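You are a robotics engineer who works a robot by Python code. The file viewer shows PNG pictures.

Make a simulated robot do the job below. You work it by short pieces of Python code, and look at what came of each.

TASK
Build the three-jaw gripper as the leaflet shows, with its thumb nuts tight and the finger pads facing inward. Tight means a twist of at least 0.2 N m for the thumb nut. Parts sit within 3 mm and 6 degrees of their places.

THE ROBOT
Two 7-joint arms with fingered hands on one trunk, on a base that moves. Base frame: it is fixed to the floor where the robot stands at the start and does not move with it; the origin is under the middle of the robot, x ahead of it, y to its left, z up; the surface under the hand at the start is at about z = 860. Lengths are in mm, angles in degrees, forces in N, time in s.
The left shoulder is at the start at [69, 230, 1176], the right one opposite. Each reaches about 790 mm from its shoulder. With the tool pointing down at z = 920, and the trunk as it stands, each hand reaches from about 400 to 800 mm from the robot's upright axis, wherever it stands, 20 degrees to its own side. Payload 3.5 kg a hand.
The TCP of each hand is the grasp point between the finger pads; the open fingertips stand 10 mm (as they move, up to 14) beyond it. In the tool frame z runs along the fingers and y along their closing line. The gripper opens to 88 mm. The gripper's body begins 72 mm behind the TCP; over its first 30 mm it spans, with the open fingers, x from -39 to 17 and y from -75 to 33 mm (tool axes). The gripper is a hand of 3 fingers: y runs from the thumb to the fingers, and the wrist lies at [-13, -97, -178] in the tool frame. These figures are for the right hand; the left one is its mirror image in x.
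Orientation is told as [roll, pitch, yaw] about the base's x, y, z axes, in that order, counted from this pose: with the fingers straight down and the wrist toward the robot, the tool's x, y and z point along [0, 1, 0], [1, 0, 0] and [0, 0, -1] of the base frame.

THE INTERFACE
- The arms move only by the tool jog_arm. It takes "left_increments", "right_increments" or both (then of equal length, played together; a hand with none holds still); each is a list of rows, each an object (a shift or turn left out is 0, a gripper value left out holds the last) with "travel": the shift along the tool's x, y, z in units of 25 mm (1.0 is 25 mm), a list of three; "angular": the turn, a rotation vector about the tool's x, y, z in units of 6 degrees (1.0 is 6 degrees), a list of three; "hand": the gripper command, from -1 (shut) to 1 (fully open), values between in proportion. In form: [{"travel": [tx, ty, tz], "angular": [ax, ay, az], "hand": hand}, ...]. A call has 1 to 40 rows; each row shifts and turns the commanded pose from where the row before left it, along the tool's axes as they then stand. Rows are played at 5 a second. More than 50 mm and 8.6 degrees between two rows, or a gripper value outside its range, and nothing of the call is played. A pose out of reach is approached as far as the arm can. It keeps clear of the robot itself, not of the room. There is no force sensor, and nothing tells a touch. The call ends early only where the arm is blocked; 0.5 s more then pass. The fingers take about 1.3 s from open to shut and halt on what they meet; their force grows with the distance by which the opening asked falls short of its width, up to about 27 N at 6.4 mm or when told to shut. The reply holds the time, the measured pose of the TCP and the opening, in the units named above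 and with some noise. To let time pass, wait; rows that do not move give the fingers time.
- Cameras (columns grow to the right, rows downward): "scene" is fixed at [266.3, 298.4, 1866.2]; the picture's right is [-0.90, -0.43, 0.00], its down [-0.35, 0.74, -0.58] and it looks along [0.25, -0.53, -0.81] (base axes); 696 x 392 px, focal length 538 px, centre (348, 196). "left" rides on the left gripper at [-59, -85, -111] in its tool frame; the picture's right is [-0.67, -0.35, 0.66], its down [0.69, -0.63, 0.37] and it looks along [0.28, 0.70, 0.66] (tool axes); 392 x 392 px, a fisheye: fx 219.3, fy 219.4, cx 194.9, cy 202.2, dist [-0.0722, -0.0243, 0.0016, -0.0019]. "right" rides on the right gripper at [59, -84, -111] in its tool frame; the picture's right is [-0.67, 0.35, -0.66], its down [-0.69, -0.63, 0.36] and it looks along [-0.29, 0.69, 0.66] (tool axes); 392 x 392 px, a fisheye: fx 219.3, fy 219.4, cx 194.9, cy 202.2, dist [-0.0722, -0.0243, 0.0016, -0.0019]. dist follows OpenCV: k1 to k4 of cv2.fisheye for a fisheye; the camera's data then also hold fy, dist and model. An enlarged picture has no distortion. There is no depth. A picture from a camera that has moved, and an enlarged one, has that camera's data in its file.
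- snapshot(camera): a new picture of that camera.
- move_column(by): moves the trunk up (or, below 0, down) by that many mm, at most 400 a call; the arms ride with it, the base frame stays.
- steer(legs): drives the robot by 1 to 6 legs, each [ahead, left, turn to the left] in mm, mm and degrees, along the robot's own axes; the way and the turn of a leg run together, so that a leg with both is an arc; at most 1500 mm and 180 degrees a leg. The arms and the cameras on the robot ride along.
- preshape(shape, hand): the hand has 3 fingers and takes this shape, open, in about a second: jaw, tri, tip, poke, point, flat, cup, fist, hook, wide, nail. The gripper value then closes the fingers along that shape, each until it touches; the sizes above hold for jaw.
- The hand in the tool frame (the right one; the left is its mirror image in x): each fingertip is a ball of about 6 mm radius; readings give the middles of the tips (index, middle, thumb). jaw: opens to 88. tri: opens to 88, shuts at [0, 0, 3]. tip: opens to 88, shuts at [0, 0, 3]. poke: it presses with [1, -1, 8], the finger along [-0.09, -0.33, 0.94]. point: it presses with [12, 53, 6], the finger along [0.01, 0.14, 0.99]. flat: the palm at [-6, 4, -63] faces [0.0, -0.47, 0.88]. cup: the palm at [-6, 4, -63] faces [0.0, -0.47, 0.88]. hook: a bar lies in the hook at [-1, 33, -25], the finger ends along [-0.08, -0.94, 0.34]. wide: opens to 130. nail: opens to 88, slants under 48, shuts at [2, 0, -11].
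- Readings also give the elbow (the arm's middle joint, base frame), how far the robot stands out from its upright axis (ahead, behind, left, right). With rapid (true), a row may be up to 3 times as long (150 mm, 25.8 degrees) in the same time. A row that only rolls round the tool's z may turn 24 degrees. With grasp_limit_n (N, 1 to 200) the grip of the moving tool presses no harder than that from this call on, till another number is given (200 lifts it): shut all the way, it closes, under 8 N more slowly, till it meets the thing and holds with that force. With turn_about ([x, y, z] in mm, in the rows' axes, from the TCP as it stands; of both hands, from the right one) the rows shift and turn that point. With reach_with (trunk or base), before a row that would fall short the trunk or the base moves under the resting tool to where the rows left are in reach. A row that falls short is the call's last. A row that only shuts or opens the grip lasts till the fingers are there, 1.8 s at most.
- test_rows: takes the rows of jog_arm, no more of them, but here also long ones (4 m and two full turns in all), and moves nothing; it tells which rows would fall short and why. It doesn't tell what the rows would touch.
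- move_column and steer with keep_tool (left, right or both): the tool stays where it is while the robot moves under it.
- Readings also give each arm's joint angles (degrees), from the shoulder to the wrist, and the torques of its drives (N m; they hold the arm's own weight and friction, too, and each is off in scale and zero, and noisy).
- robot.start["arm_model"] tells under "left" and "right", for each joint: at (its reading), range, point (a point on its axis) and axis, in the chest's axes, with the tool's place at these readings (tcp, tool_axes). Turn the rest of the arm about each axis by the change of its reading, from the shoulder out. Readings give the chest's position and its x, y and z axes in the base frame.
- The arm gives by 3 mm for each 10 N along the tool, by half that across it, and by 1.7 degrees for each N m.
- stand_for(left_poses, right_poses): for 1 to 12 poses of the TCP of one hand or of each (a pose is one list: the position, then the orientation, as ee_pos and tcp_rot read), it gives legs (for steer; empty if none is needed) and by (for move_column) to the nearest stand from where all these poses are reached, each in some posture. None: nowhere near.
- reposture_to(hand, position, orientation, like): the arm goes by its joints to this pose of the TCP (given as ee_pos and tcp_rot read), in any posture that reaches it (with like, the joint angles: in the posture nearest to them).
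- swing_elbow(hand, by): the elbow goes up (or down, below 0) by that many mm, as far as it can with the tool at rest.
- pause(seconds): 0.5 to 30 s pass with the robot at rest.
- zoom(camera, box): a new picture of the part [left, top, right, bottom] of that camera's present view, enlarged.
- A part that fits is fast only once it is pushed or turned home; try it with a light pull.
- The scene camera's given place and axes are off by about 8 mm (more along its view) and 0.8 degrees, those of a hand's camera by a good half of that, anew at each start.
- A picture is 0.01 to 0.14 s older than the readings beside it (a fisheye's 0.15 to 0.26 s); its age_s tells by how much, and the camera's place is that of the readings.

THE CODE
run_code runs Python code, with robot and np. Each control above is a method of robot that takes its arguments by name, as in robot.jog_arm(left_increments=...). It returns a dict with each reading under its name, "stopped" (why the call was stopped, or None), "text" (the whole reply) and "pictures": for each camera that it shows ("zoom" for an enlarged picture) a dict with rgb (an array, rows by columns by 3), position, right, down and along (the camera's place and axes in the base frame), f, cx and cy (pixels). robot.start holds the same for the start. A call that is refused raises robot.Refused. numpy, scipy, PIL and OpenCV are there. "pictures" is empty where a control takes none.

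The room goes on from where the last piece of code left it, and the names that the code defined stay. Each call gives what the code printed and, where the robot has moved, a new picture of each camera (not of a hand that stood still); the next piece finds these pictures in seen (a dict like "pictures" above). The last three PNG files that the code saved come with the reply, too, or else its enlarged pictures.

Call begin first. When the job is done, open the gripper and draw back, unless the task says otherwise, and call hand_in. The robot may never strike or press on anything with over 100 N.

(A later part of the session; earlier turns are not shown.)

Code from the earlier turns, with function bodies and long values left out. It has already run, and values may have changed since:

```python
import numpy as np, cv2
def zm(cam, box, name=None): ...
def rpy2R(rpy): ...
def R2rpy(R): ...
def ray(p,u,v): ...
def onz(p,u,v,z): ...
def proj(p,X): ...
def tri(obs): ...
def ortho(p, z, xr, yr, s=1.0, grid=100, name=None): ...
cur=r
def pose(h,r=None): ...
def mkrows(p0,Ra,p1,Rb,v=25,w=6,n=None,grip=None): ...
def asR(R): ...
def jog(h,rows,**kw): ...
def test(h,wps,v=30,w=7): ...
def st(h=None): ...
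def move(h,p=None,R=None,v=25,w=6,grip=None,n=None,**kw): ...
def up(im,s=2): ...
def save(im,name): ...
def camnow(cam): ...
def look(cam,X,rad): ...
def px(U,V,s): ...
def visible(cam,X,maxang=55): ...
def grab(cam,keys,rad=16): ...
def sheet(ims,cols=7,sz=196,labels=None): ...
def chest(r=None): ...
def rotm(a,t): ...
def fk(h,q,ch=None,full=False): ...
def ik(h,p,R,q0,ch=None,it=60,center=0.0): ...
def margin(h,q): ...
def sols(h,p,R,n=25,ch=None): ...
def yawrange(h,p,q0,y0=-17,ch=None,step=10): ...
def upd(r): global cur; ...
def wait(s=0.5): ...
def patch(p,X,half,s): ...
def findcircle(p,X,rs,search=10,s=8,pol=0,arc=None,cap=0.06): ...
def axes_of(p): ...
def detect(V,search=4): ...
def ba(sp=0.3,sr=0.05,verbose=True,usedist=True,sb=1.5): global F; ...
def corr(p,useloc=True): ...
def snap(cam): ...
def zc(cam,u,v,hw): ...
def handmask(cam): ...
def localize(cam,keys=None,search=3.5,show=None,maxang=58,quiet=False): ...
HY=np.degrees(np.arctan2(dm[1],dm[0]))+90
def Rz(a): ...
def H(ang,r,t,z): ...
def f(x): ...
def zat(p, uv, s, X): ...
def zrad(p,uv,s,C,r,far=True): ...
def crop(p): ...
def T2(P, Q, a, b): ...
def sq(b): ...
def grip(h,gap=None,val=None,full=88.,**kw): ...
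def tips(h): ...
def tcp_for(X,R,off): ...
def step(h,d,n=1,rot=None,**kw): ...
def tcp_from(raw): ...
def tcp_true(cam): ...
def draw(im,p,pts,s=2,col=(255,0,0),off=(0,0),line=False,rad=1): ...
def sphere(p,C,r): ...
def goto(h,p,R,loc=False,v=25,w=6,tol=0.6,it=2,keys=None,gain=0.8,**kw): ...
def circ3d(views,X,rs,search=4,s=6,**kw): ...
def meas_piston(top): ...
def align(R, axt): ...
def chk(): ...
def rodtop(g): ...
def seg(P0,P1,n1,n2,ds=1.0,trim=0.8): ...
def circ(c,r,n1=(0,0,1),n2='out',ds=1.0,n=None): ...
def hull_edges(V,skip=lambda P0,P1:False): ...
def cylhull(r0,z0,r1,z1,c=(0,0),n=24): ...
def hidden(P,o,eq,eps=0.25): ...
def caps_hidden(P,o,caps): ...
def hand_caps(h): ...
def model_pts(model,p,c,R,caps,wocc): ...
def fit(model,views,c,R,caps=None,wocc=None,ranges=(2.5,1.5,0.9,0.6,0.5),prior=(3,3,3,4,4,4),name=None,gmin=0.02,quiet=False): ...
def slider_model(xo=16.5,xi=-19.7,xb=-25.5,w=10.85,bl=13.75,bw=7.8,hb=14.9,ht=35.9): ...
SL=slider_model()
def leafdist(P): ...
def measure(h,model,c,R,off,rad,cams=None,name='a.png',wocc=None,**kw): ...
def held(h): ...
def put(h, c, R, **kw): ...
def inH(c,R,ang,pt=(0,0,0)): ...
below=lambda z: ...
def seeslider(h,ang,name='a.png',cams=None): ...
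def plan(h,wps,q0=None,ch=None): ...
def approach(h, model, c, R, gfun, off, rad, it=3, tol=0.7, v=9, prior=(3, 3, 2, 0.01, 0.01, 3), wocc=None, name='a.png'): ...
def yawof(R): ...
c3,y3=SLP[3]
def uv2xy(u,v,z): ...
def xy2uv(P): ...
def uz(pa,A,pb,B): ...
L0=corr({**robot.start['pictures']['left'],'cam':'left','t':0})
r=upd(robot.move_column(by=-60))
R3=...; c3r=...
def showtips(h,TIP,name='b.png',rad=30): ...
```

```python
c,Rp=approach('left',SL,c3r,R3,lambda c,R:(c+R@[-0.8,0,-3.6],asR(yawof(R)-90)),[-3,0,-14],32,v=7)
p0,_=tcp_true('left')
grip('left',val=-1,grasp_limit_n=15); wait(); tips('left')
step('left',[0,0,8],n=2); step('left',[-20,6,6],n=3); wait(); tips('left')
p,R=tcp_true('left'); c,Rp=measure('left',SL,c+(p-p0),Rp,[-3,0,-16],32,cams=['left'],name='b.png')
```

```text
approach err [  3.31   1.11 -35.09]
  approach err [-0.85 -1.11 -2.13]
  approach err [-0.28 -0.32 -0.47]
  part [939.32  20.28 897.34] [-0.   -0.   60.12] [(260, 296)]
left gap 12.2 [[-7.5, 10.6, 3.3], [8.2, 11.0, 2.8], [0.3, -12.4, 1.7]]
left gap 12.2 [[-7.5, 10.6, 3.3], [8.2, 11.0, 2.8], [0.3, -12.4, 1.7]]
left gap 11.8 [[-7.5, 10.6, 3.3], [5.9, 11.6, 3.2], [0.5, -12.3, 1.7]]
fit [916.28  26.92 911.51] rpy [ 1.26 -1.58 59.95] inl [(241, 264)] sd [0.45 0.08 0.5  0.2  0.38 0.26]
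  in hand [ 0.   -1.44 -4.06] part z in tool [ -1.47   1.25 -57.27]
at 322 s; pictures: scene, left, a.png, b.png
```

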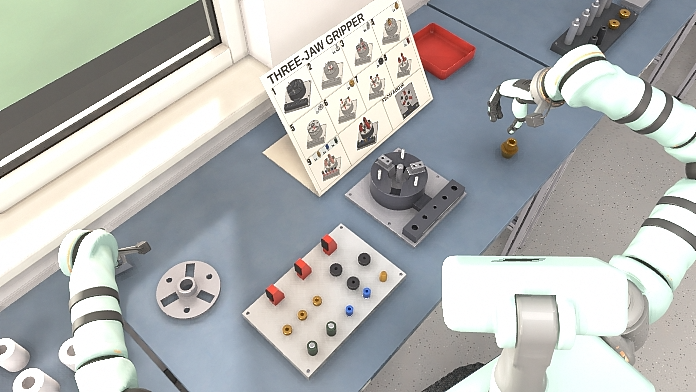

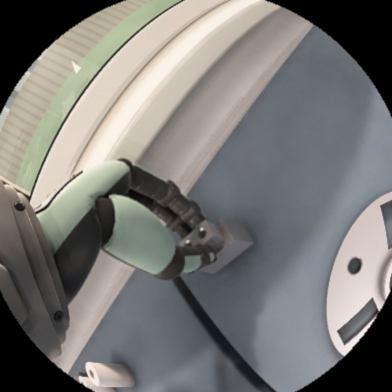

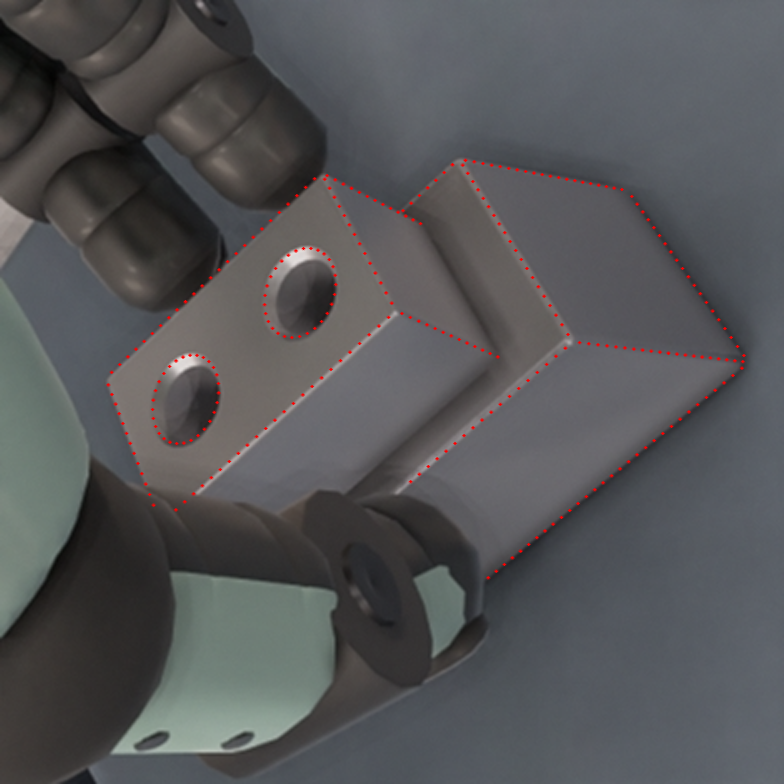

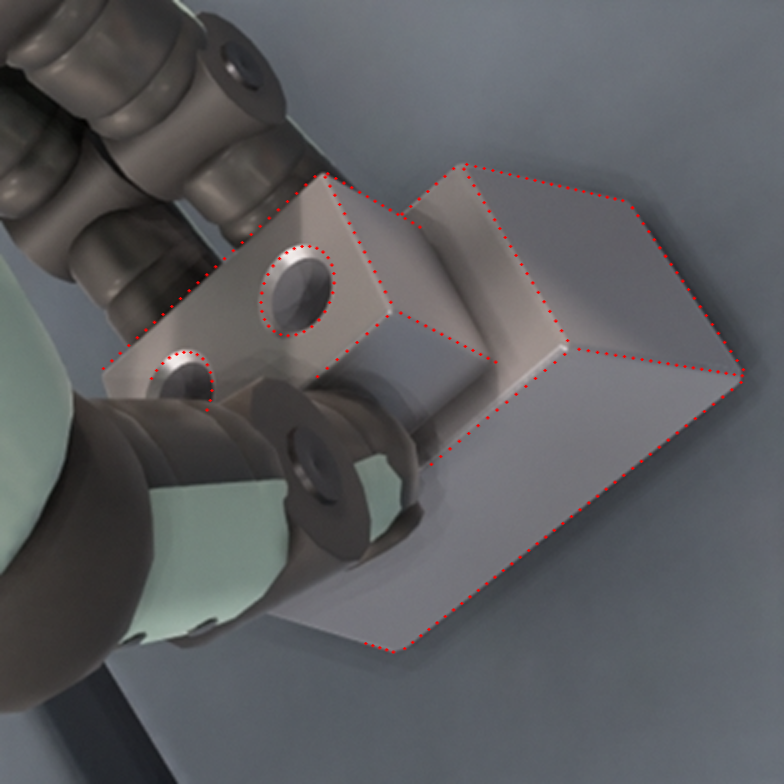

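```python
goto('left',[860,40,1010],-30,it=1,v=12); goto('left',[700,50,1030],-30,it=1,v=15); tips('left')
def stand(u,v,hd,dz=0):
    cp,cR=chest(); x,y,h0=cur['robot x, y, heading']; Q=Rz(hd-h0)
    return (uv2xy(u,v,0)+Q@(cp-[x,y,0])+[0,0,dz],Q@cR)
for s_ in [(35,-150,-17),(40,-100,-17),(50,-100,-25)]:
    print(s_); ch=stand(*s_)
    plan('left',[([766,2,890],-17),(H(120,41,0,1000),HY+30),(H(120,41,0,933),HY+30),(H(0,0,0,950),-17)],ch=ch)
    plan('right',[([296,-631,900],-17),(H(0,0,0,940),13),([420,-480,1000],30)],ch=ch)
```

```text
left at [ 858.91   40.37 1009.75] [  0.24  -0.06 -29.93] err [-1.09  0.37 -0.25] q [89.9, 77.6, -61.2, 78.4, 102.2, -78.7, 49.0]
left at [ 702.09   49.11 1030.41] [ -0.07  -0.05 -29.91] err [ 2.09 -0.89  0.41] q [91.7, 94.8, -59.8, 118.8, 105.5, -86.4, 78.7]
left gap 11.4 [[-7.5, 10.6, 3.3], [7.9, 10.8, 2.8], [-0.7, -12.4, 1.7]]
(35, -150, -17)
[766   2 890] [  0.   0. -17.] [ 73.  63. -48.  68.  87. -70.  40.] err 0.0 margin 66 elbow [ 426.  181. 1049.]
[ 482. -375. 1000.] [ 0.  0. 14.] [ 133.   20.  -98.   79.  124. -107.  147.] err 0.0 margin 25 elbow [ 383. -105. 1239.]
[ 482. -375.  933.] [ 0.  0. 14.] [ 127.   17. -100.   81.  116. -103.  151.] err 0.0 margin 21 elbow [ 396. -114. 1202.]
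[ 492. -415.  950.] [  0.   0. -17.] [ 110.   20.  -76.   81.   93. -103.  118.] err 0.0 margin 43 elbow [ 429.  -89. 1131.]
[ 296 -631  900] [  0.   0. -17.] [ 49. 118. -52. 135.  76. -44.  72.] err 0.0 margin 9 elbow [ -53. -675. 1200.]
[ 492. -415.  940.] [ 0.  0. 13.] [ 78.  57. -49. 110.  90. -88.  64.] err 0.0 margin 34 elbow [ 201. -646. 1051.]
[ 420 -480 1000] [ 0.  0. 30.] [ 70.  74. -33. 115. 115. -87.  36.] err 0.0 margin 29 elbow [ 119. -692. 1080.]
(40, -100, -17)
[766   2 890] [  0.   0. -17.] [ 75.  62. -51.  74.  84. -73.  50.] err 0.0 margin 70 elbow [ 450.  217. 1048.]
[ 482. -375. 1000.] [ 0.  0. 14.] [ 132.   10.  -94.   66.  125. -111.  147.] err 0.0 margin 25 elbow [ 380. -102. 1219.]
[ 482. -375.  933.] [ 0.  0. 14.] [ 126.    8.  -97.   69.  118. -106.  150.] err 0.0 margin 22 elbow [ 392. -108. 1183.]
[ 492. -415.  950.] [  0.   0. -17.] [ 112.   10.  -75.   69.   92. -103.  116.] err 0.0 margin 33 elbow [ 422.  -88. 1127.]
[ 296 -631  900] [  0.   0. -17.] [ 56. 123. -64. 129.  82. -34.  55.] err 0.0 margin 15 elbow [ -54. -617. 1213.]
[ 492. -415.  940.] [ 0.  0. 13.] [ 74.  65. -47. 113.  93. -83.  57.] err 0.0 margin 31 elbow [ 180. -626. 1061.]
[ 420 -480 1000] [ 0.  0. 30.] [ 62.  81. -26. 114. 121. -85.  26.] err 0.0 margin 30 elbow [  98. -656. 1083.]
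(50, -100, -25)
[766   2 890] [  0.   0. -17.] [ 65.  79. -50.  87.  86. -68.  55.] err 0.0 margin 57 elbow [ 462.  234. 1073.]
[ 482. -375. 1000.] [ 0.  0. 14.] [ 135.   22. -101.   81.  129. -108.  154.] err 0.0 margin 18 elbow [ 413. -109. 1250.]
[ 482. -375.  933.] [ 0.  0. 14.] [ 129.   19. -103.   83.  121. -104.  158.] err 0.0 margin 14 elbow [ 425. -121. 1214.]
[ 492. -415.  950.] [  0.   0. -17.] [ 112.   23.  -80.   84.   97. -106.  128.] err 0.0 margin 44 elbow [ 467.  -95. 1146.]
[ 296 -631  900] [  0.   0. -17.] [ 41. 108. -37. 126.  86. -49.  56.] err 0.0 margin 18 elbow [ -74. -643. 1161.]
[ 492. -415.  940.] [ 0.  0. 13.] [ 78.  52. -48. 107.  92. -87.  55.] err 0.0 margin 37 elbow [ 177. -615. 1043.]
[ 420 -480 1000] [ 0.  0. 30.] [ 73.  68. -35. 110. 118. -89.  27.] err 0.0 margin 34 elbow [ 101. -653. 1072.]
at 328 s; pictures: scene, left
```

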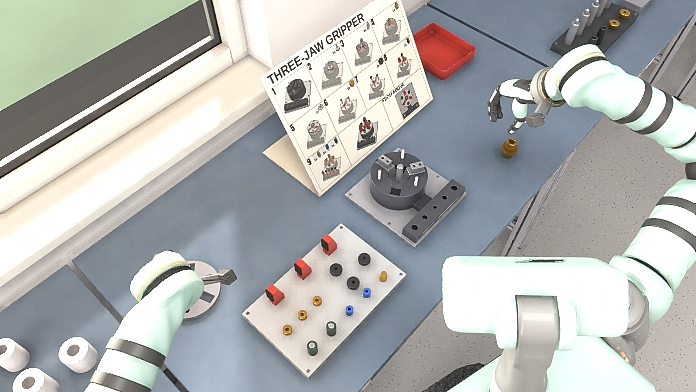

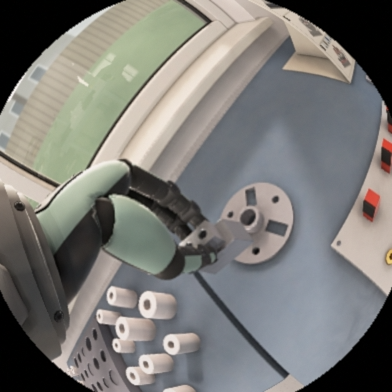

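```python
r=upd(robot.steer(legs=[[-60,0,0],[0,0,15.5],[0,-252,0]])); print(r['robot x, y, heading'],xy2uv([*r['robot x, y, heading'][:2],0])); st(); tips('left')
c,Rp=measure('left',SL,*held('left'),[-3,0,-16],32,cams=['left'],name='b.png')
ANG=120
print(test('left',[([500,-200,1020],0),(H(ANG,41,0,1000),HY+30),(H(ANG,41,0,933),HY+30)]))
print(test('right',[([400,-520,1020],45)]))
```

```text
[-18.6, -138.5, -17.5] [  21.74 -138.04    0.  ]
left [564.1, 2.2, 1028.3] [-0.2, 0.0, -14.6] gap 11.4 q [91.6, 95.0, -59.8, 118.8, 105.6, -86.3, 78.5] elb [324.3, 281.9, 1169.2] chest [17.7, -148.7, 1082.5]
right [327.3, -581.7, 1131.6] [0.0, 0.0, -17.0] gap 22.4 q [86.1, 100.3, -34.3, 116.0, 128.7, -106.1, 76.8] elb [-6.2, -678.0, 1181.4] chest [17.7, -148.7, 1082.5]
left gap 11.4 [[-7.5, 10.6, 3.3], [7.9, 10.8, 2.8], [-0.7, -12.4, 1.7]]
fit [ 562.81    3.66 1032.91] rpy [ 1.06 -0.9  76.9 ] inl [(215, 246)] sd [0.39 0.13 0.46 0.23 0.34 0.28]
  in hand [ 0.27 -1.58 -3.27] part z in tool [ -1.06   1.1  -57.28]
every row is in reach
left fingertips at the last pose, as now bent (base frame): [[493.0, -381.0, 930.0], [490.0, -367.0, 930.0], [468.0, -380.0, 931.0]]
every row is in reach
right fingertips at the last pose, as now bent (base frame): [[405.0, -504.0, 1016.0], [416.0, -516.0, 1017.0], [384.0, -537.0, 1017.0]]
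at 331 s; pictures: scene, right, left, b.png
```

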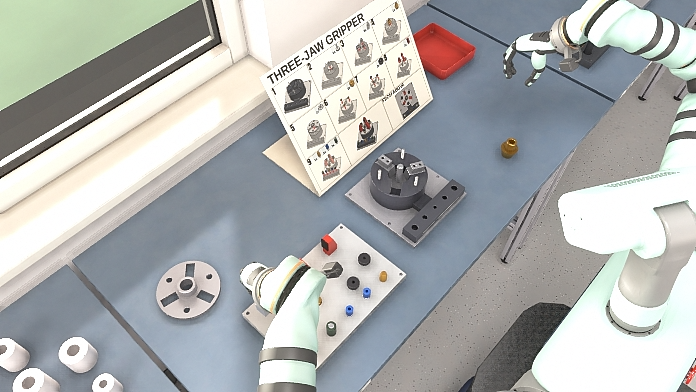

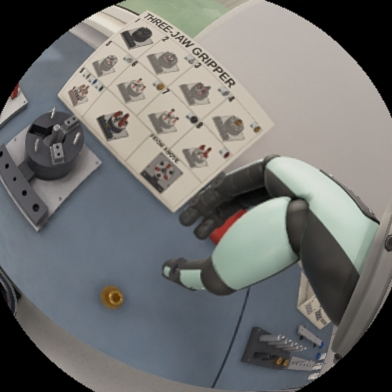

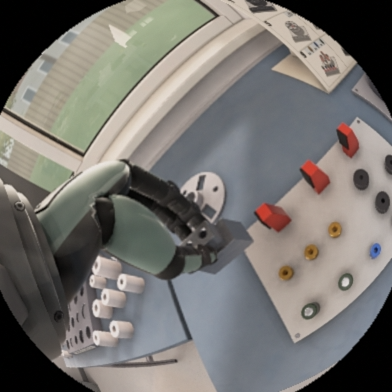

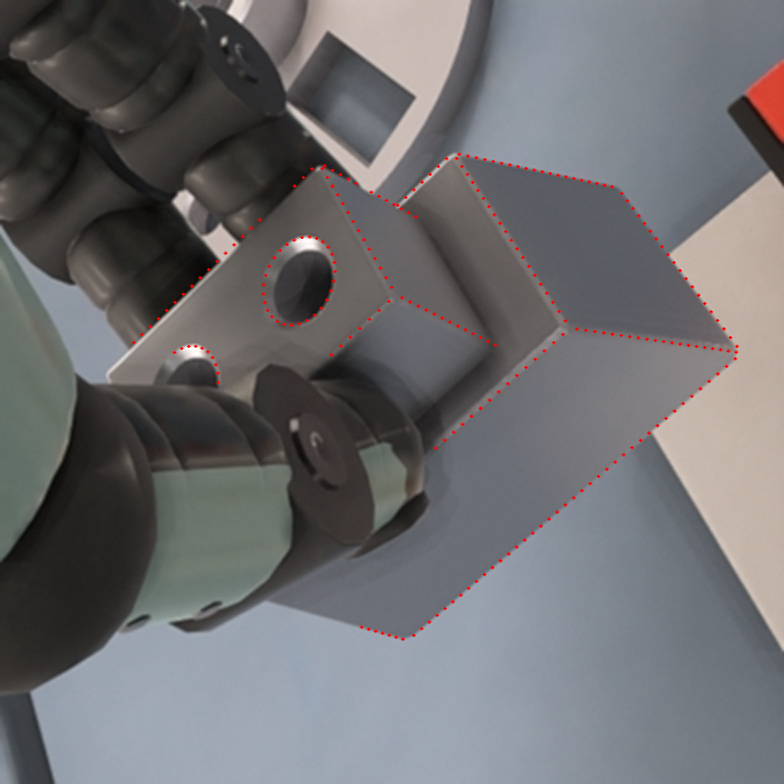

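```python
OBS=([500,-580,985],85)
q=plan('right',[OBS]); print(leafdist(fk('right',q,full=True)[2][3:]),leafdist(OBS[0]))
goto('right',[420,-600,1040],40,it=1); goto('right',*OBS,it=1)
goto('left',[500,-200,1020],0,v=15,w=4,it=1)
put('left',H(ANG,40.6,0,1002),Rz(HY+ANG),v=12,w=4,it=1,loc=True); tips('left')
put('left',H(ANG,40.6,0,968),Rz(HY+ANG),v=8,it=1,loc=True); tips('left'); localize('right')
c,Rp=measure('left',SL,*held('left'),[-3,0,-16],32,cams=['left','right']); print(inH(c,Rp,ANG,(0,0,-36)))
```

```text
[ 500 -580  985] [ 0.  0. 85.] [  92.   46.  -37.   33.  153. -139.  -35.] err 0.0 margin 11 elbow [ 242. -579. 1099.]
[384.94 310.85 175.83 159.47] 113.59056307751301
right at [ 417.9  -601.51 1040.39] [-0.03 -0.24 40.04] err [-2.1  -1.51  0.39] q [71.9, 77.7, -29.3, 87.1, 138.0, -99.3, 1.9]
right at [ 497.33 -578.52  983.98] [ 0.02  0.2  85.02] err [-2.67  1.48 -1.02] q [91.2, 47.3, -38.4, 37.3, 154.2, -137.7, -33.5]
left at [ 501.87 -200.21 1020.62] [-0.15 -0.04 -0.13] err [ 1.87 -0.21  0.62] q [115.1, 56.4, -77.0, 114.4, 111.9, -115.4, 137.5]
left at [ 484.17 -376.59  996.47] [-0.94 -1.04 12.02] err [ 0.56 -0.81 -2.3 ] q [123.7, 19.4, -85.4, 75.9, 115.9, -117.8, 149.6]
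left gap 11.8 [[-7.5, 10.6, 3.3], [6.5, 11.1, 3.4], [-1.3, -11.6, 2.2]]
left at [ 484.12 -376.09  966.41] [-0.96 -1.05 12.01] err [ 0.51 -0.31  1.64] q [119.6, 18.4, -85.7, 77.1, 111.6, -116.6, 151.1]
left gap 11.8 [[-7.5, 10.6, 3.3], [6.5, 11.1, 3.4], [-1.3, -11.6, 2.2]]
loc right ['FR', 'NR', 'm1', 'm2', 'm3', 'm4', 'm5', 'sA', 'sB', 'sC'] rot [ 0.05  0.   -0.04] shift [0.74 0.7  0.79] res 0.2
fit [ 483.15 -376.38  969.12] rpy [  0.14   0.07 103.67] inl [(212, 245), (233, 302)] sd [0.08 0.09 0.08 0.2  0.18 0.19]
  in hand [-0.13 -0.97 -2.73] part z in tool [ -0.89   1.19 -57.28]
(array([ 39.7 ,  -0.94, 933.12]), array([0.14, 0.07, 0.03]))
at 346 s; pictures: scene, right, left, a.png
```

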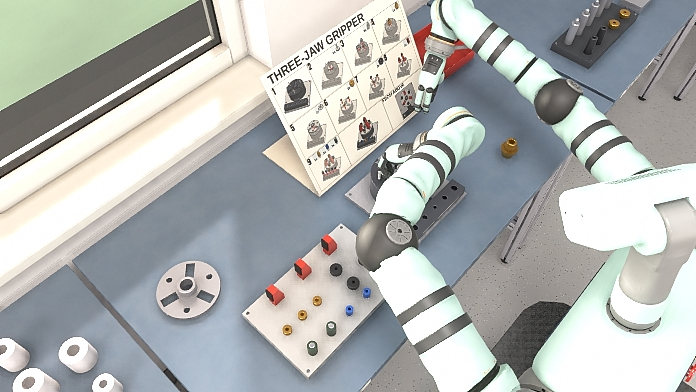

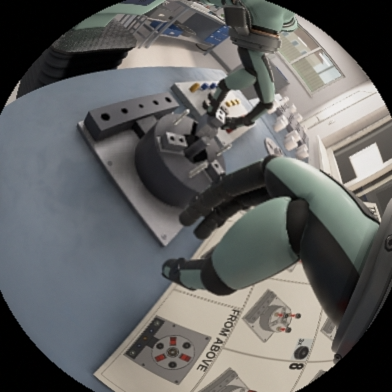

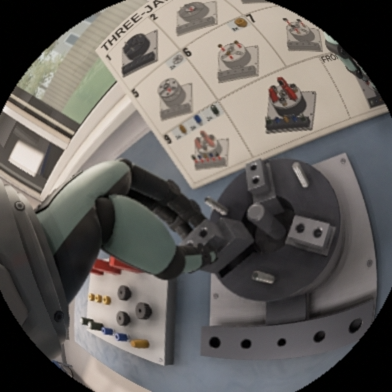

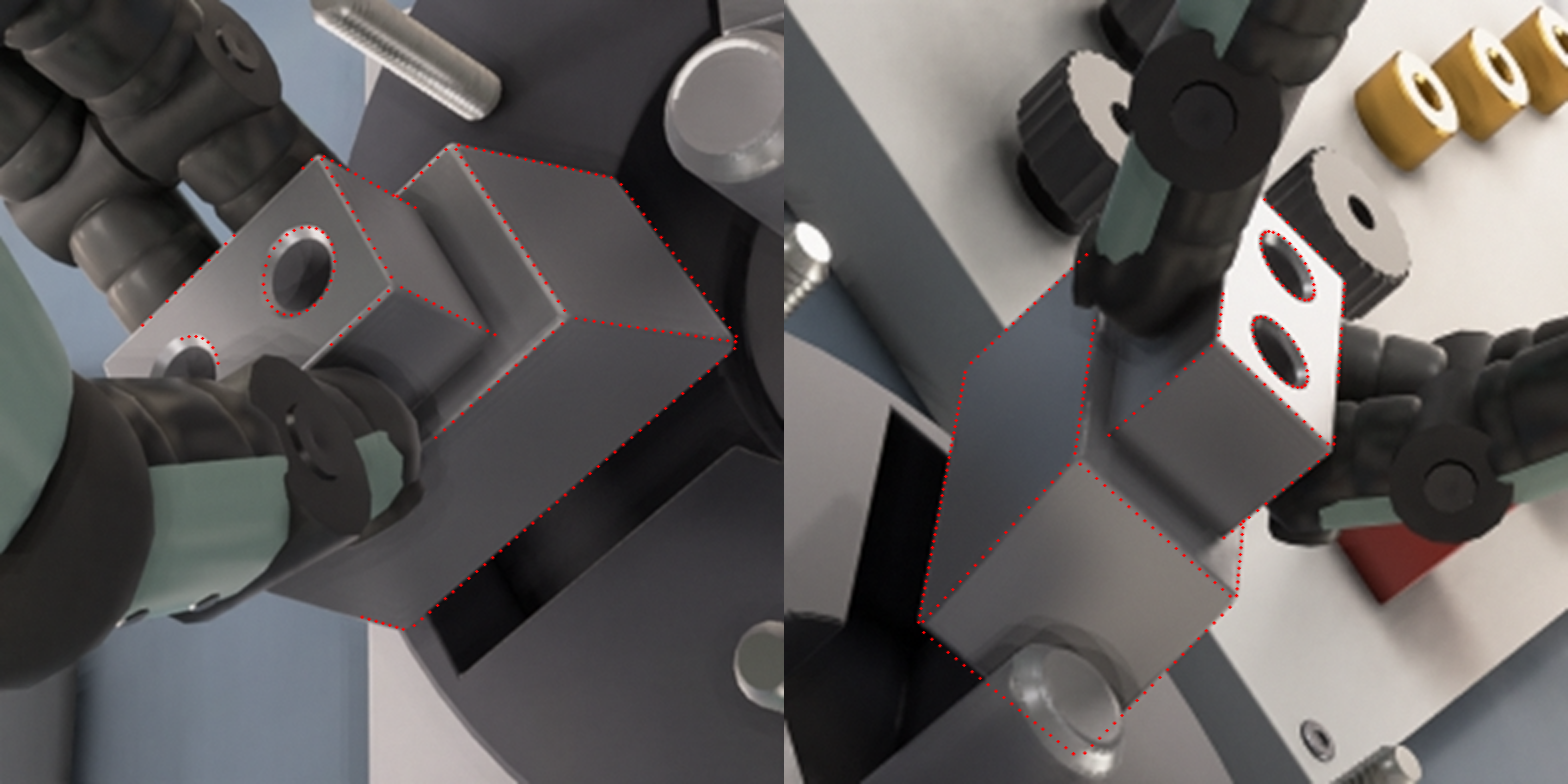

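```python
put('left',H(ANG,40.6,0,961),Rz(HY+ANG),v=4,it=4,tol=0.35,loc=True); tips('left'); localize('right',quiet=True)
c,Rp=measure('left',SL,*held('left'),[-3,0,-16],32,cams=['left','right'],name=None); v,e_=inH(c,Rp,ANG,(0,0,-36)); print(v,e_)
if abs(v[1])<0.6 and abs(e_[2])<1 and v[0]<41.4:
    step('left',Rz(HY+ANG)@[0,-v[1],-6],n=4); wait(); localize('left',quiet=True); localize('right',quiet=True); tips('left')
    c,Rp=measure('left',SL,*held('left'),[-3,0,-16],32,cams=['left','right'],wocc=below(922.5)); print(inH(c,Rp,ANG,(0,0,-36)))
```

```text
left at [ 483.18 -375.45  958.28] [-0.99 -1.05 12.01] err [ 0.25  0.03 -0.01] q [118.9, 18.2, -86.1, 77.7, 110.8, -116.0, 151.7]
left gap 11.0 [[-6.6, 11.3, 3.7], [6.5, 11.1, 3.4], [-0.4, -12.6, 1.6]]
fit [ 481.98 -376.01  960.71] rpy [  0.28  -1.89 103.03] inl [(227, 261), (240, 310)] sd [0.08 0.09 0.08 0.19 0.16 0.18]
  in hand [-0.34 -1.24 -2.45] part z in tool [ -2.87   1.37 -57.21]
[ 41.57   0.17 924.73] [ 0.28 -1.89 -0.61]
at 351 s; pictures: scene, left, 1818_zoom.png, 1819_zoom.png, 1820_zoom.png
```

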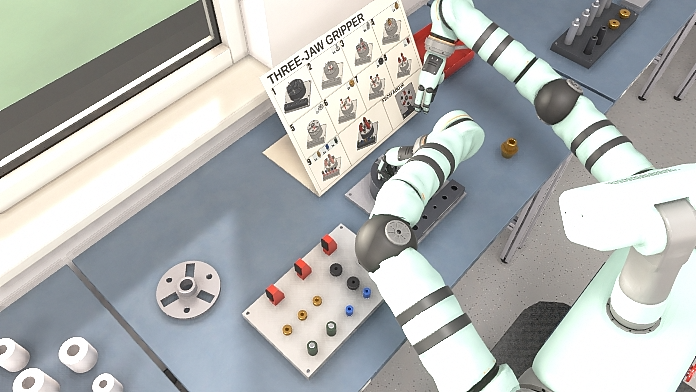

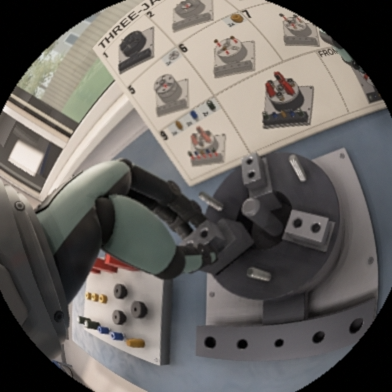

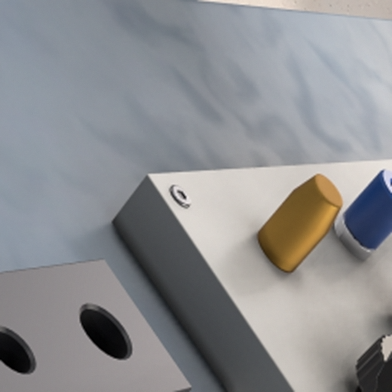

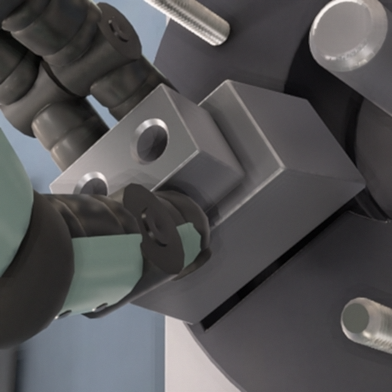

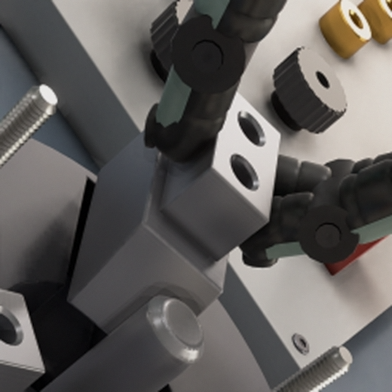

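```python
put('left',H(ANG,40.3,0,961.5),Rz(HY+ANG),v=4,it=3,tol=0.45,loc=True); tips('left'); localize('right',quiet=True)
c,Rp=measure('left',SL,*held('left'),[-3,0,-16],32,cams=['left','right']); v,e_=inH(c,Rp,ANG,(0,0,-36)); print(v,e_)
if abs(v[1])<0.6 and abs(e_[2])<1 and v[0]<41.4:
    step('left',Rz(HY+ANG)@[0,-v[1],-6.5],n=4); wait(); localize('left',quiet=True); localize('right',quiet=True); tips('left')
    c,Rp=measure('left',SL,*held('left'),[-3,0,-16],32,cams=['left','right'],wocc=below(922.5)); print(inH(c,Rp,ANG,(0,0,-36)))
```

```text
left at [ 482.81 -375.67  958.71] [-2.83 -1.47 13.07] err [-0.42 -0.08 -0.36] q [119.0, 18.8, -86.4, 79.1, 109.9, -115.3, 154.0]
left gap 11.0 [[-6.6, 11.3, 3.7], [6.5, 11.1, 3.4], [-0.4, -12.6, 1.6]]
fit [ 481.57 -376.17  961.15] rpy [ -0.2   -0.25 104.14] inl [(222, 261), (243, 310)] sd [0.08 0.09 0.08 0.19 0.17 0.19]
  in hand [-0.33 -1.26 -2.46] part z in tool [ -3.09   1.28 -57.2 ]
[ 40.47   0.33 925.15] [-0.2  -0.25  0.51]
left gap 12.2 [[-8.5, 11.1, 3.4], [6.5, 11.1, 3.4], [-0.4, -12.6, 1.6]]
fit [ 482.58 -374.71  954.41] rpy [  1.04   0.42 103.69] inl [(148, 185), (183, 235)] sd [0.08 0.09 0.08 0.26 0.3  0.27]
  in hand [-0.29 -1.2  -2.45] part z in tool [ -2.42   2.45 -57.2 ]
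(array([ 41.23,  -0.22, 918.42]), array([1.04, 0.42, 0.05]))
at 355 s; pictures: scene, left, a.png
```

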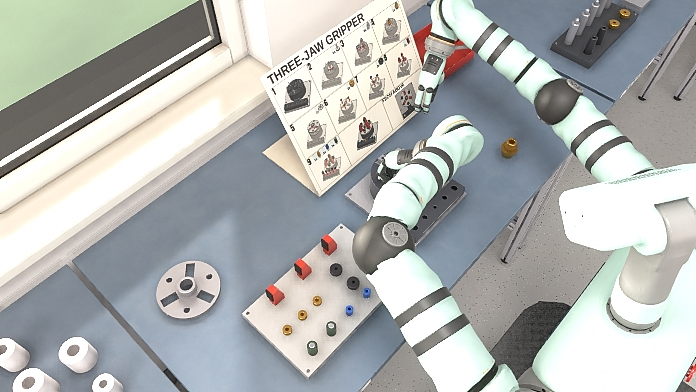

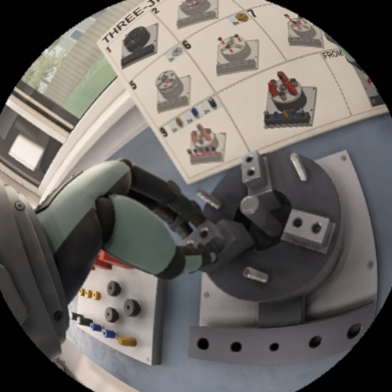

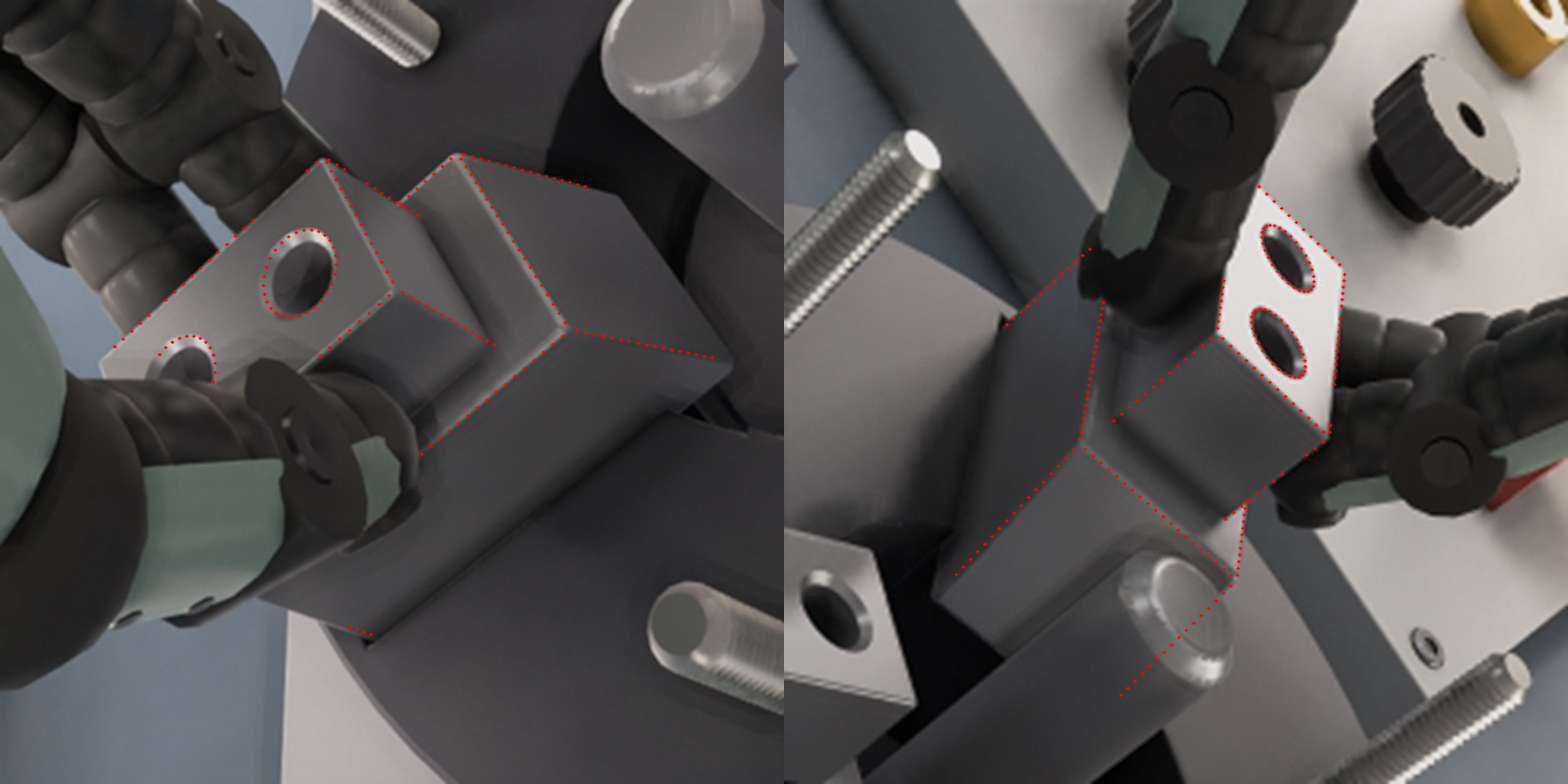

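```python
step('left',Rz(HY+ANG)@[-0.2,0.6,-10],n=5); wait(); localize('left',quiet=True); localize('right',quiet=True)
c,Rp=measure('left',SL,*held('left'),[-3,0,-10],30,cams=['left','right'],wocc=below(921),name=None,prior=(2,2,2,1,1,2)); v,e_=inH(c,Rp,ANG); print(v,e_)
step('left',Rz(HY+ANG)@[41.3-v[0],-v[1],936.5-v[2]],n=4); wait(); localize('left',quiet=True); localize('right',quiet=True); tips('left')
c,Rp=measure('left',SL,*held('left'),[-3,0,-10],30,cams=['left','right'],wocc=below(920),prior=(2,2,2,1,1,2)); v,e_=inH(c,Rp,ANG); print(v,e_)
if v[2]<938 and v[0]>40.3:
    grip('left',25); step('left',[0,0,50],n=4); wait(); localize('left',quiet=True); localize('right',quiet=True)
    seeslider('left',ANG,name='b.png',cams=['left','right'])
```

```text
fit [ 481.11 -375.28  945.69] rpy [ -0.73   2.87 103.83] inl [(127, 164), (173, 215)] sd [0.08 0.09 0.08 0.26 0.36 0.31]
  in hand [-0.28 -1.25 -2.73] part z in tool [  0.04   0.69 -57.3 ]
[ 41.29   0.69 945.69] [-0.73  2.87  0.2 ]
left gap 12.6 [[-8.5, 11.1, 3.4], [6.5, 11.1, 3.4], [-0.8, -13.2, 2.0]]
fit [ 482.11 -375.99  937.11] rpy [ -0.74   1.67 103.46] inl [(139, 161), (162, 201)] sd [0.08 0.09 0.09 0.27 0.41 0.31]
  in hand [-0.57 -1.46 -2.95] part z in tool [ -1.18   0.71 -57.28]
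[ 40.36  -0.12 937.11] [-0.74  1.67 -0.18]
left gap 24.8 [[-7.2, 18.1, 3.2], [6.8, 17.9, 3.8], [0.3, -19.6, 3.1]]
fit [ 482.06 -375.82  936.62] rpy [ -0.99  -0.09 103.93] inl [(177, 240), (198, 249)] sd [0.06 0.09 0.09 0.27 0.3  0.26]
slider 120 (array([ 40.54,  -0.11, 936.62]), array([-0.99, -0.09,  0.29]))
at 362 s; pictures: scene, left, a.png, b.png
```

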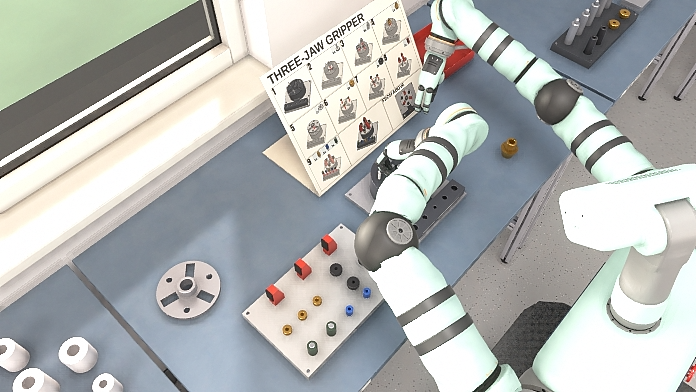

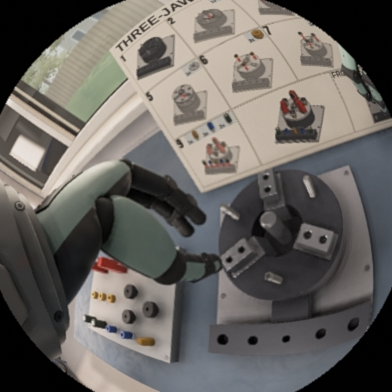

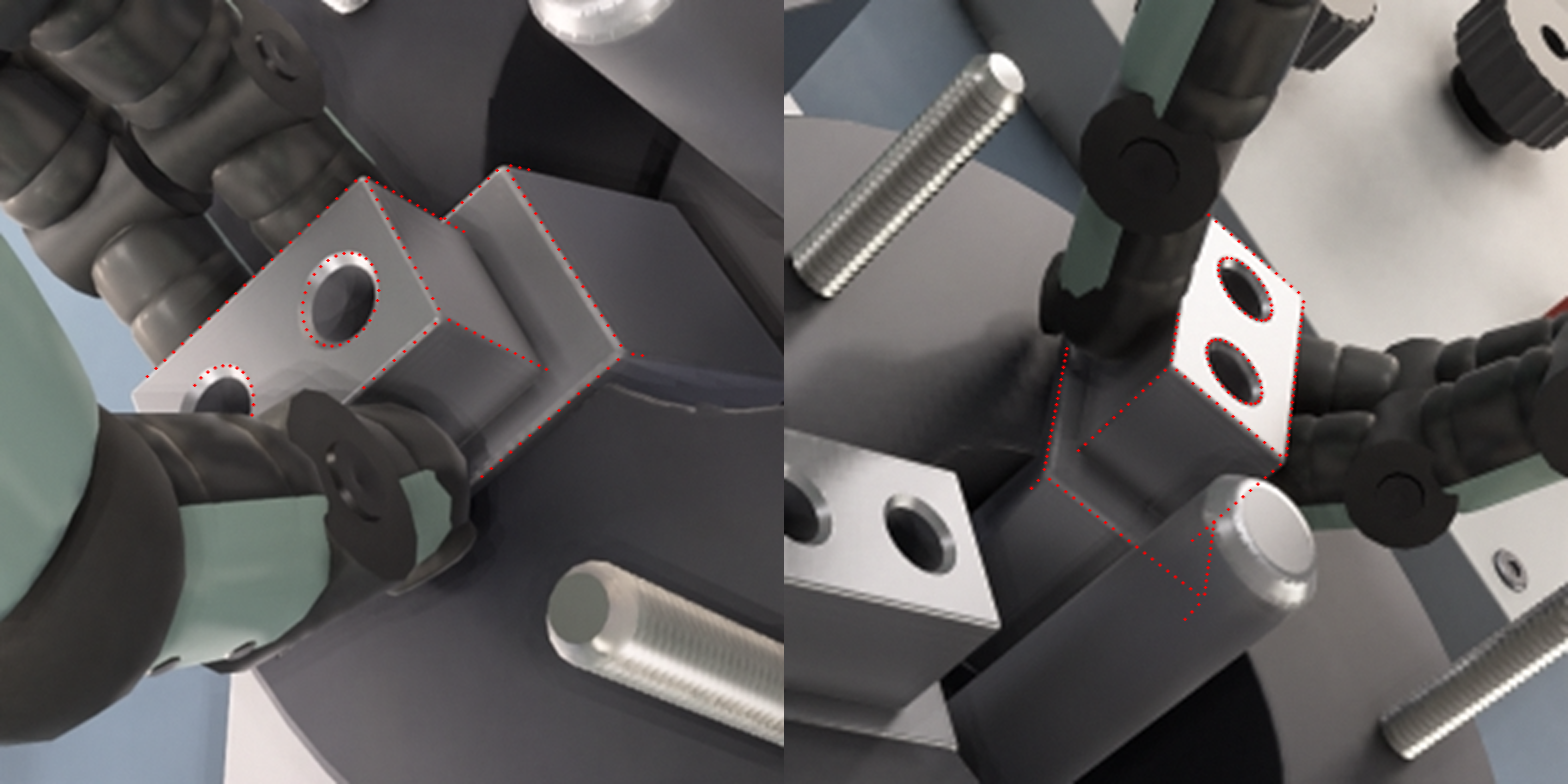

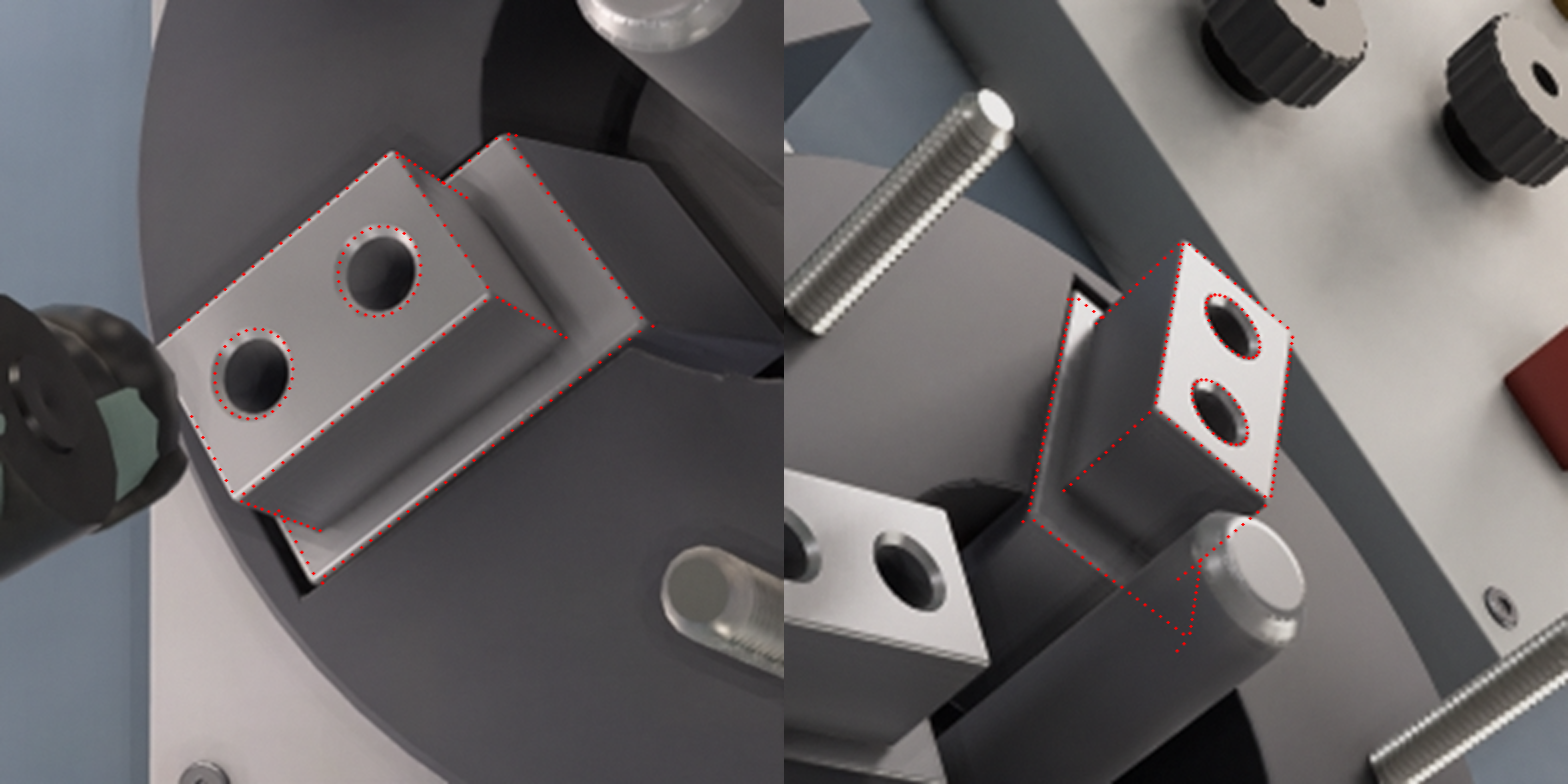

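```python
step('left',[0,0,35],n=2); goto('left',[560,20,1060],-17,it=1)
grip('right',44)
cone=np.array([296.0,-630.7,907.4])
q=plan('right',[([380,-610,1000],40),(cone+[0,0,35],10),(cone-[0,0,10],10)])
goto('right',[380,-610,1000],40,it=1); goto('right',cone+[0,0,35],10,it=1,loc=True)
def revolve(circles,sil,occ,extra=[]):
    return dict(E=np.vstack([circ((0,0,z),r,n1,n2,ds=0.8) for r,z,n1,n2 in circles]+extra),sil=[(0,0,*s_) for s_ in sil],occ=[cylhull(*o) for o in occ])
UP=(0,0,1.)
def cone_model(rb=12.0,rt=20.3,r0=13.7,hb=23,ht=47,ri=8.3):
    return revolve([(ri,0,UP,UP),(rb-1,0,UP,UP),(rt,-hb,UP,'out'),(r0,-ht,(0.96,-0.27),(0.96,-0.27))],[(rb,-1,rb,-hb),(rt,-hb,r0,-ht)],[(rb,-hb,rb,-1),(r0,-ht,rt,-hb)])
CONE=cone_model()
vs=[look('right',cone-[0,0,22],34),look('scene',cone-[0,0,22],36)]
c,Rp=fit(CONE,vs,cone,np.eye(3),caps=hand_caps('right'),prior=(3,3,3,.01,.01,.01),name='a.png')
```

```text
left at [ 560.48   23.23 1059.28] [ -0.12  -0.2  -17.23] err [ 0.48  3.23 -0.72] q [91.0, 99.1, -55.9, 116.7, 111.7, -86.2, 70.0]
right gap 41.0 [[6.8, 27.6, 4.3], [-7.6, 27.9, 3.2], [0.0, -28.4, 2.1]]
[ 380 -610 1000] [ 0.  0. 40.] [  52.   76.  -11.   95.  134. -102.    3.] err 0.0 margin 30 elbow [  56. -688. 1052.]
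[ 296. -631.  942.] [ 0.  0. 10.] [  6.  83.  21. 119. 112. -81.  24.] err 0.0 margin 25 elbow [ -73. -685. 1044.]
[ 296. -631.  897.] [ 0.  0. 10.] [  5.  78.  16. 119. 105. -77.  22.] err 0.0 margin 25 elbow [ -78. -680. 1018.]
right at [ 382.8  -613.1  1000.57] [-0.09  0.22 40.04] err [ 2.8  -3.1   0.57] q [58.1, 83.5, -23.4, 94.4, 137.7, -92.4, -3.7]
right at [ 295.   -628.99  943.84] [ 0.21 -0.16  9.95] err [-1.    1.71  1.44] q [23.7, 126.8, -26.7, 120.2, 137.7, -29.7, -11.0]
fit [ 296.16 -629.64  908.55] rpy [ 0. -0.  0.] inl [(356, 401), (367, 445)] sd [0.03 0.04 0.07 0.01 0.01 0.01]
at 373 s; pictures: scene, right, left, a.png
```

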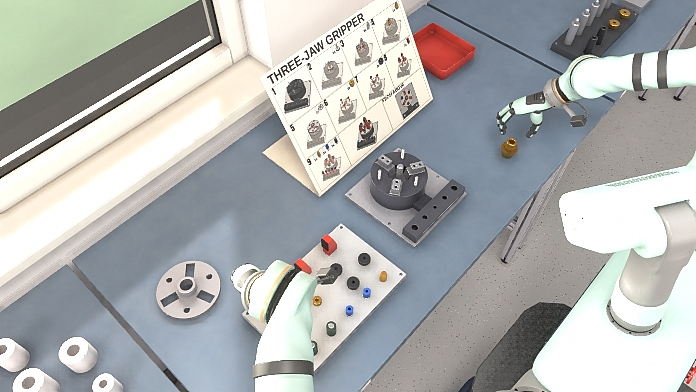

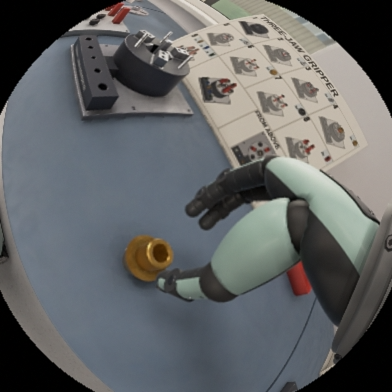

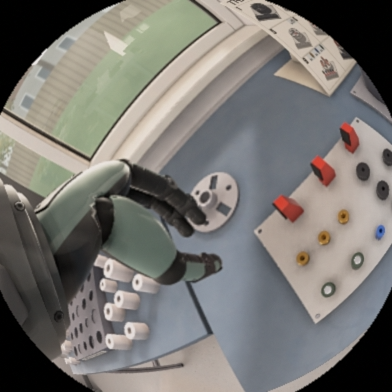

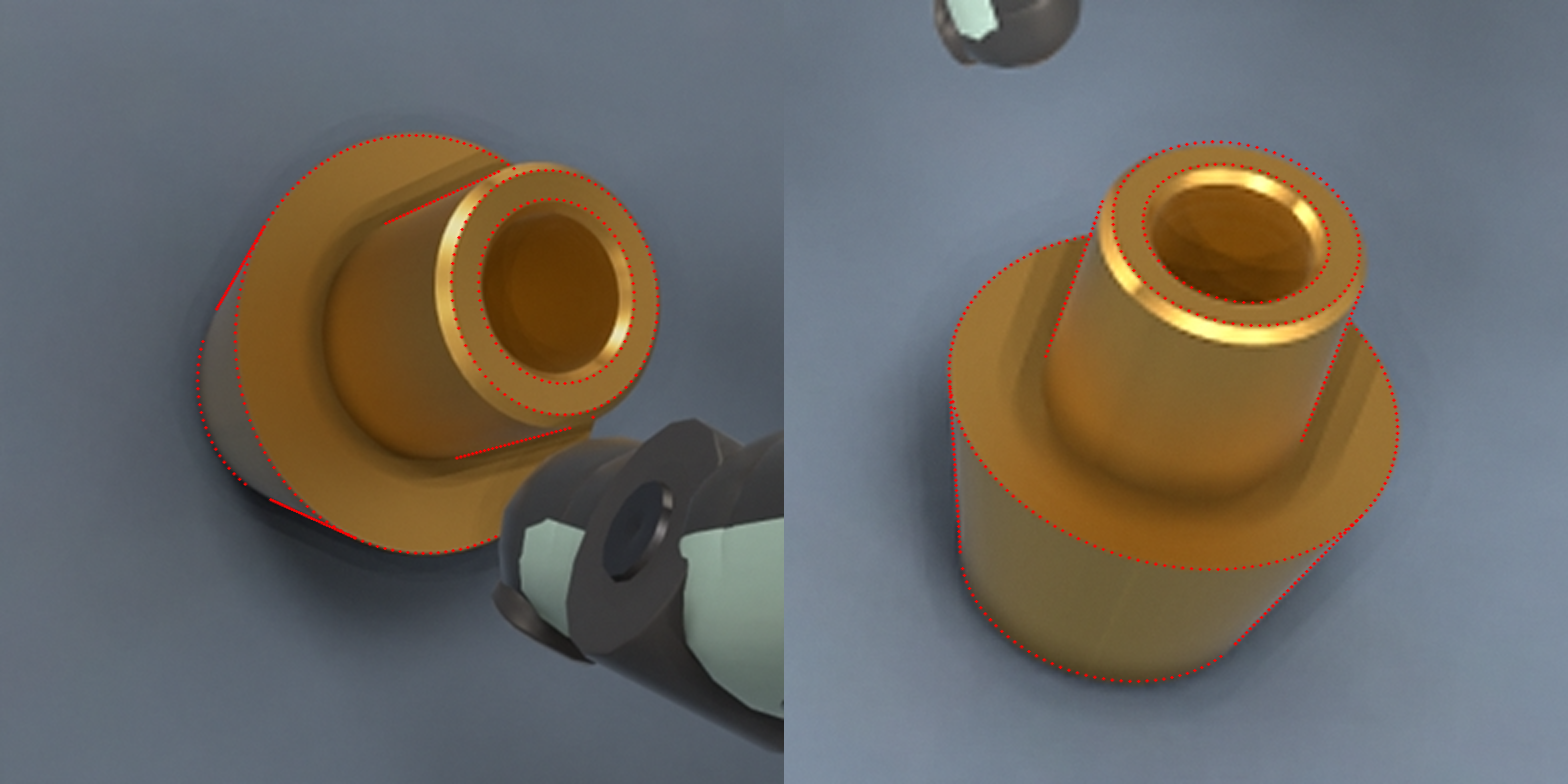

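```python
c,Rp=approach('right',CONE,c,np.eye(3),lambda c,R:(tcp_for(c-[0,0,8.5],10,[0,0.4,3]),asR(10)),[0,0,-22],34,prior=(3,3,2,.01,.01,.01))
p0,_=tcp_true('right')
grip('right',val=-1,grasp_limit_n=16); wait(); tips('right')
step('right',[0,0,12],n=3); wait(); tips('right'); localize('right')
p,R=tcp_true('right'); c,Rp=measure('right',CONE,c+(p-p0),Rp,[0,0,-22],34,name='b.png',prior=(3,3,3,4,4,.01))
```

```text
approach err [  0.77  -0.72 -40.79]
  approach err [ 0.43 -0.29 -0.07]
  part [ 296.32 -629.82  907.98] [-0. -0. -0.] [(339, 382)]
right gap 15.7 [[7.4, 14.2, 3.9], [-6.9, 15.6, 3.9], [-0.4, -14.1, 2.9]]
right gap 15.4 [[7.4, 14.2, 3.9], [-6.9, 15.6, 3.9], [-0.4, -14.1, 2.9]]
right gap 15.4 [[7.4, 14.2, 3.9], [-7.0, 14.7, 3.2], [1.7, -14.2, 3.4]]
loc right ['NR', 'm3', 'm4', 'm5'] rot [ 0.02 -0.    0.02] shift [-0.82 -0.09  0.38] res 0.14
fit [ 297.48 -631.22  919.87] rpy [0.56 0.69 0.  ] inl [(246, 311), (278, 353)] sd [0.06 0.07 0.08 0.16 0.13 0.01]
  in hand [-0.67  1.39 -5.98] part z in tool [ -0.36   0.6  -57.3 ]
at 378 s; pictures: scene, right, a.png, b.png
```

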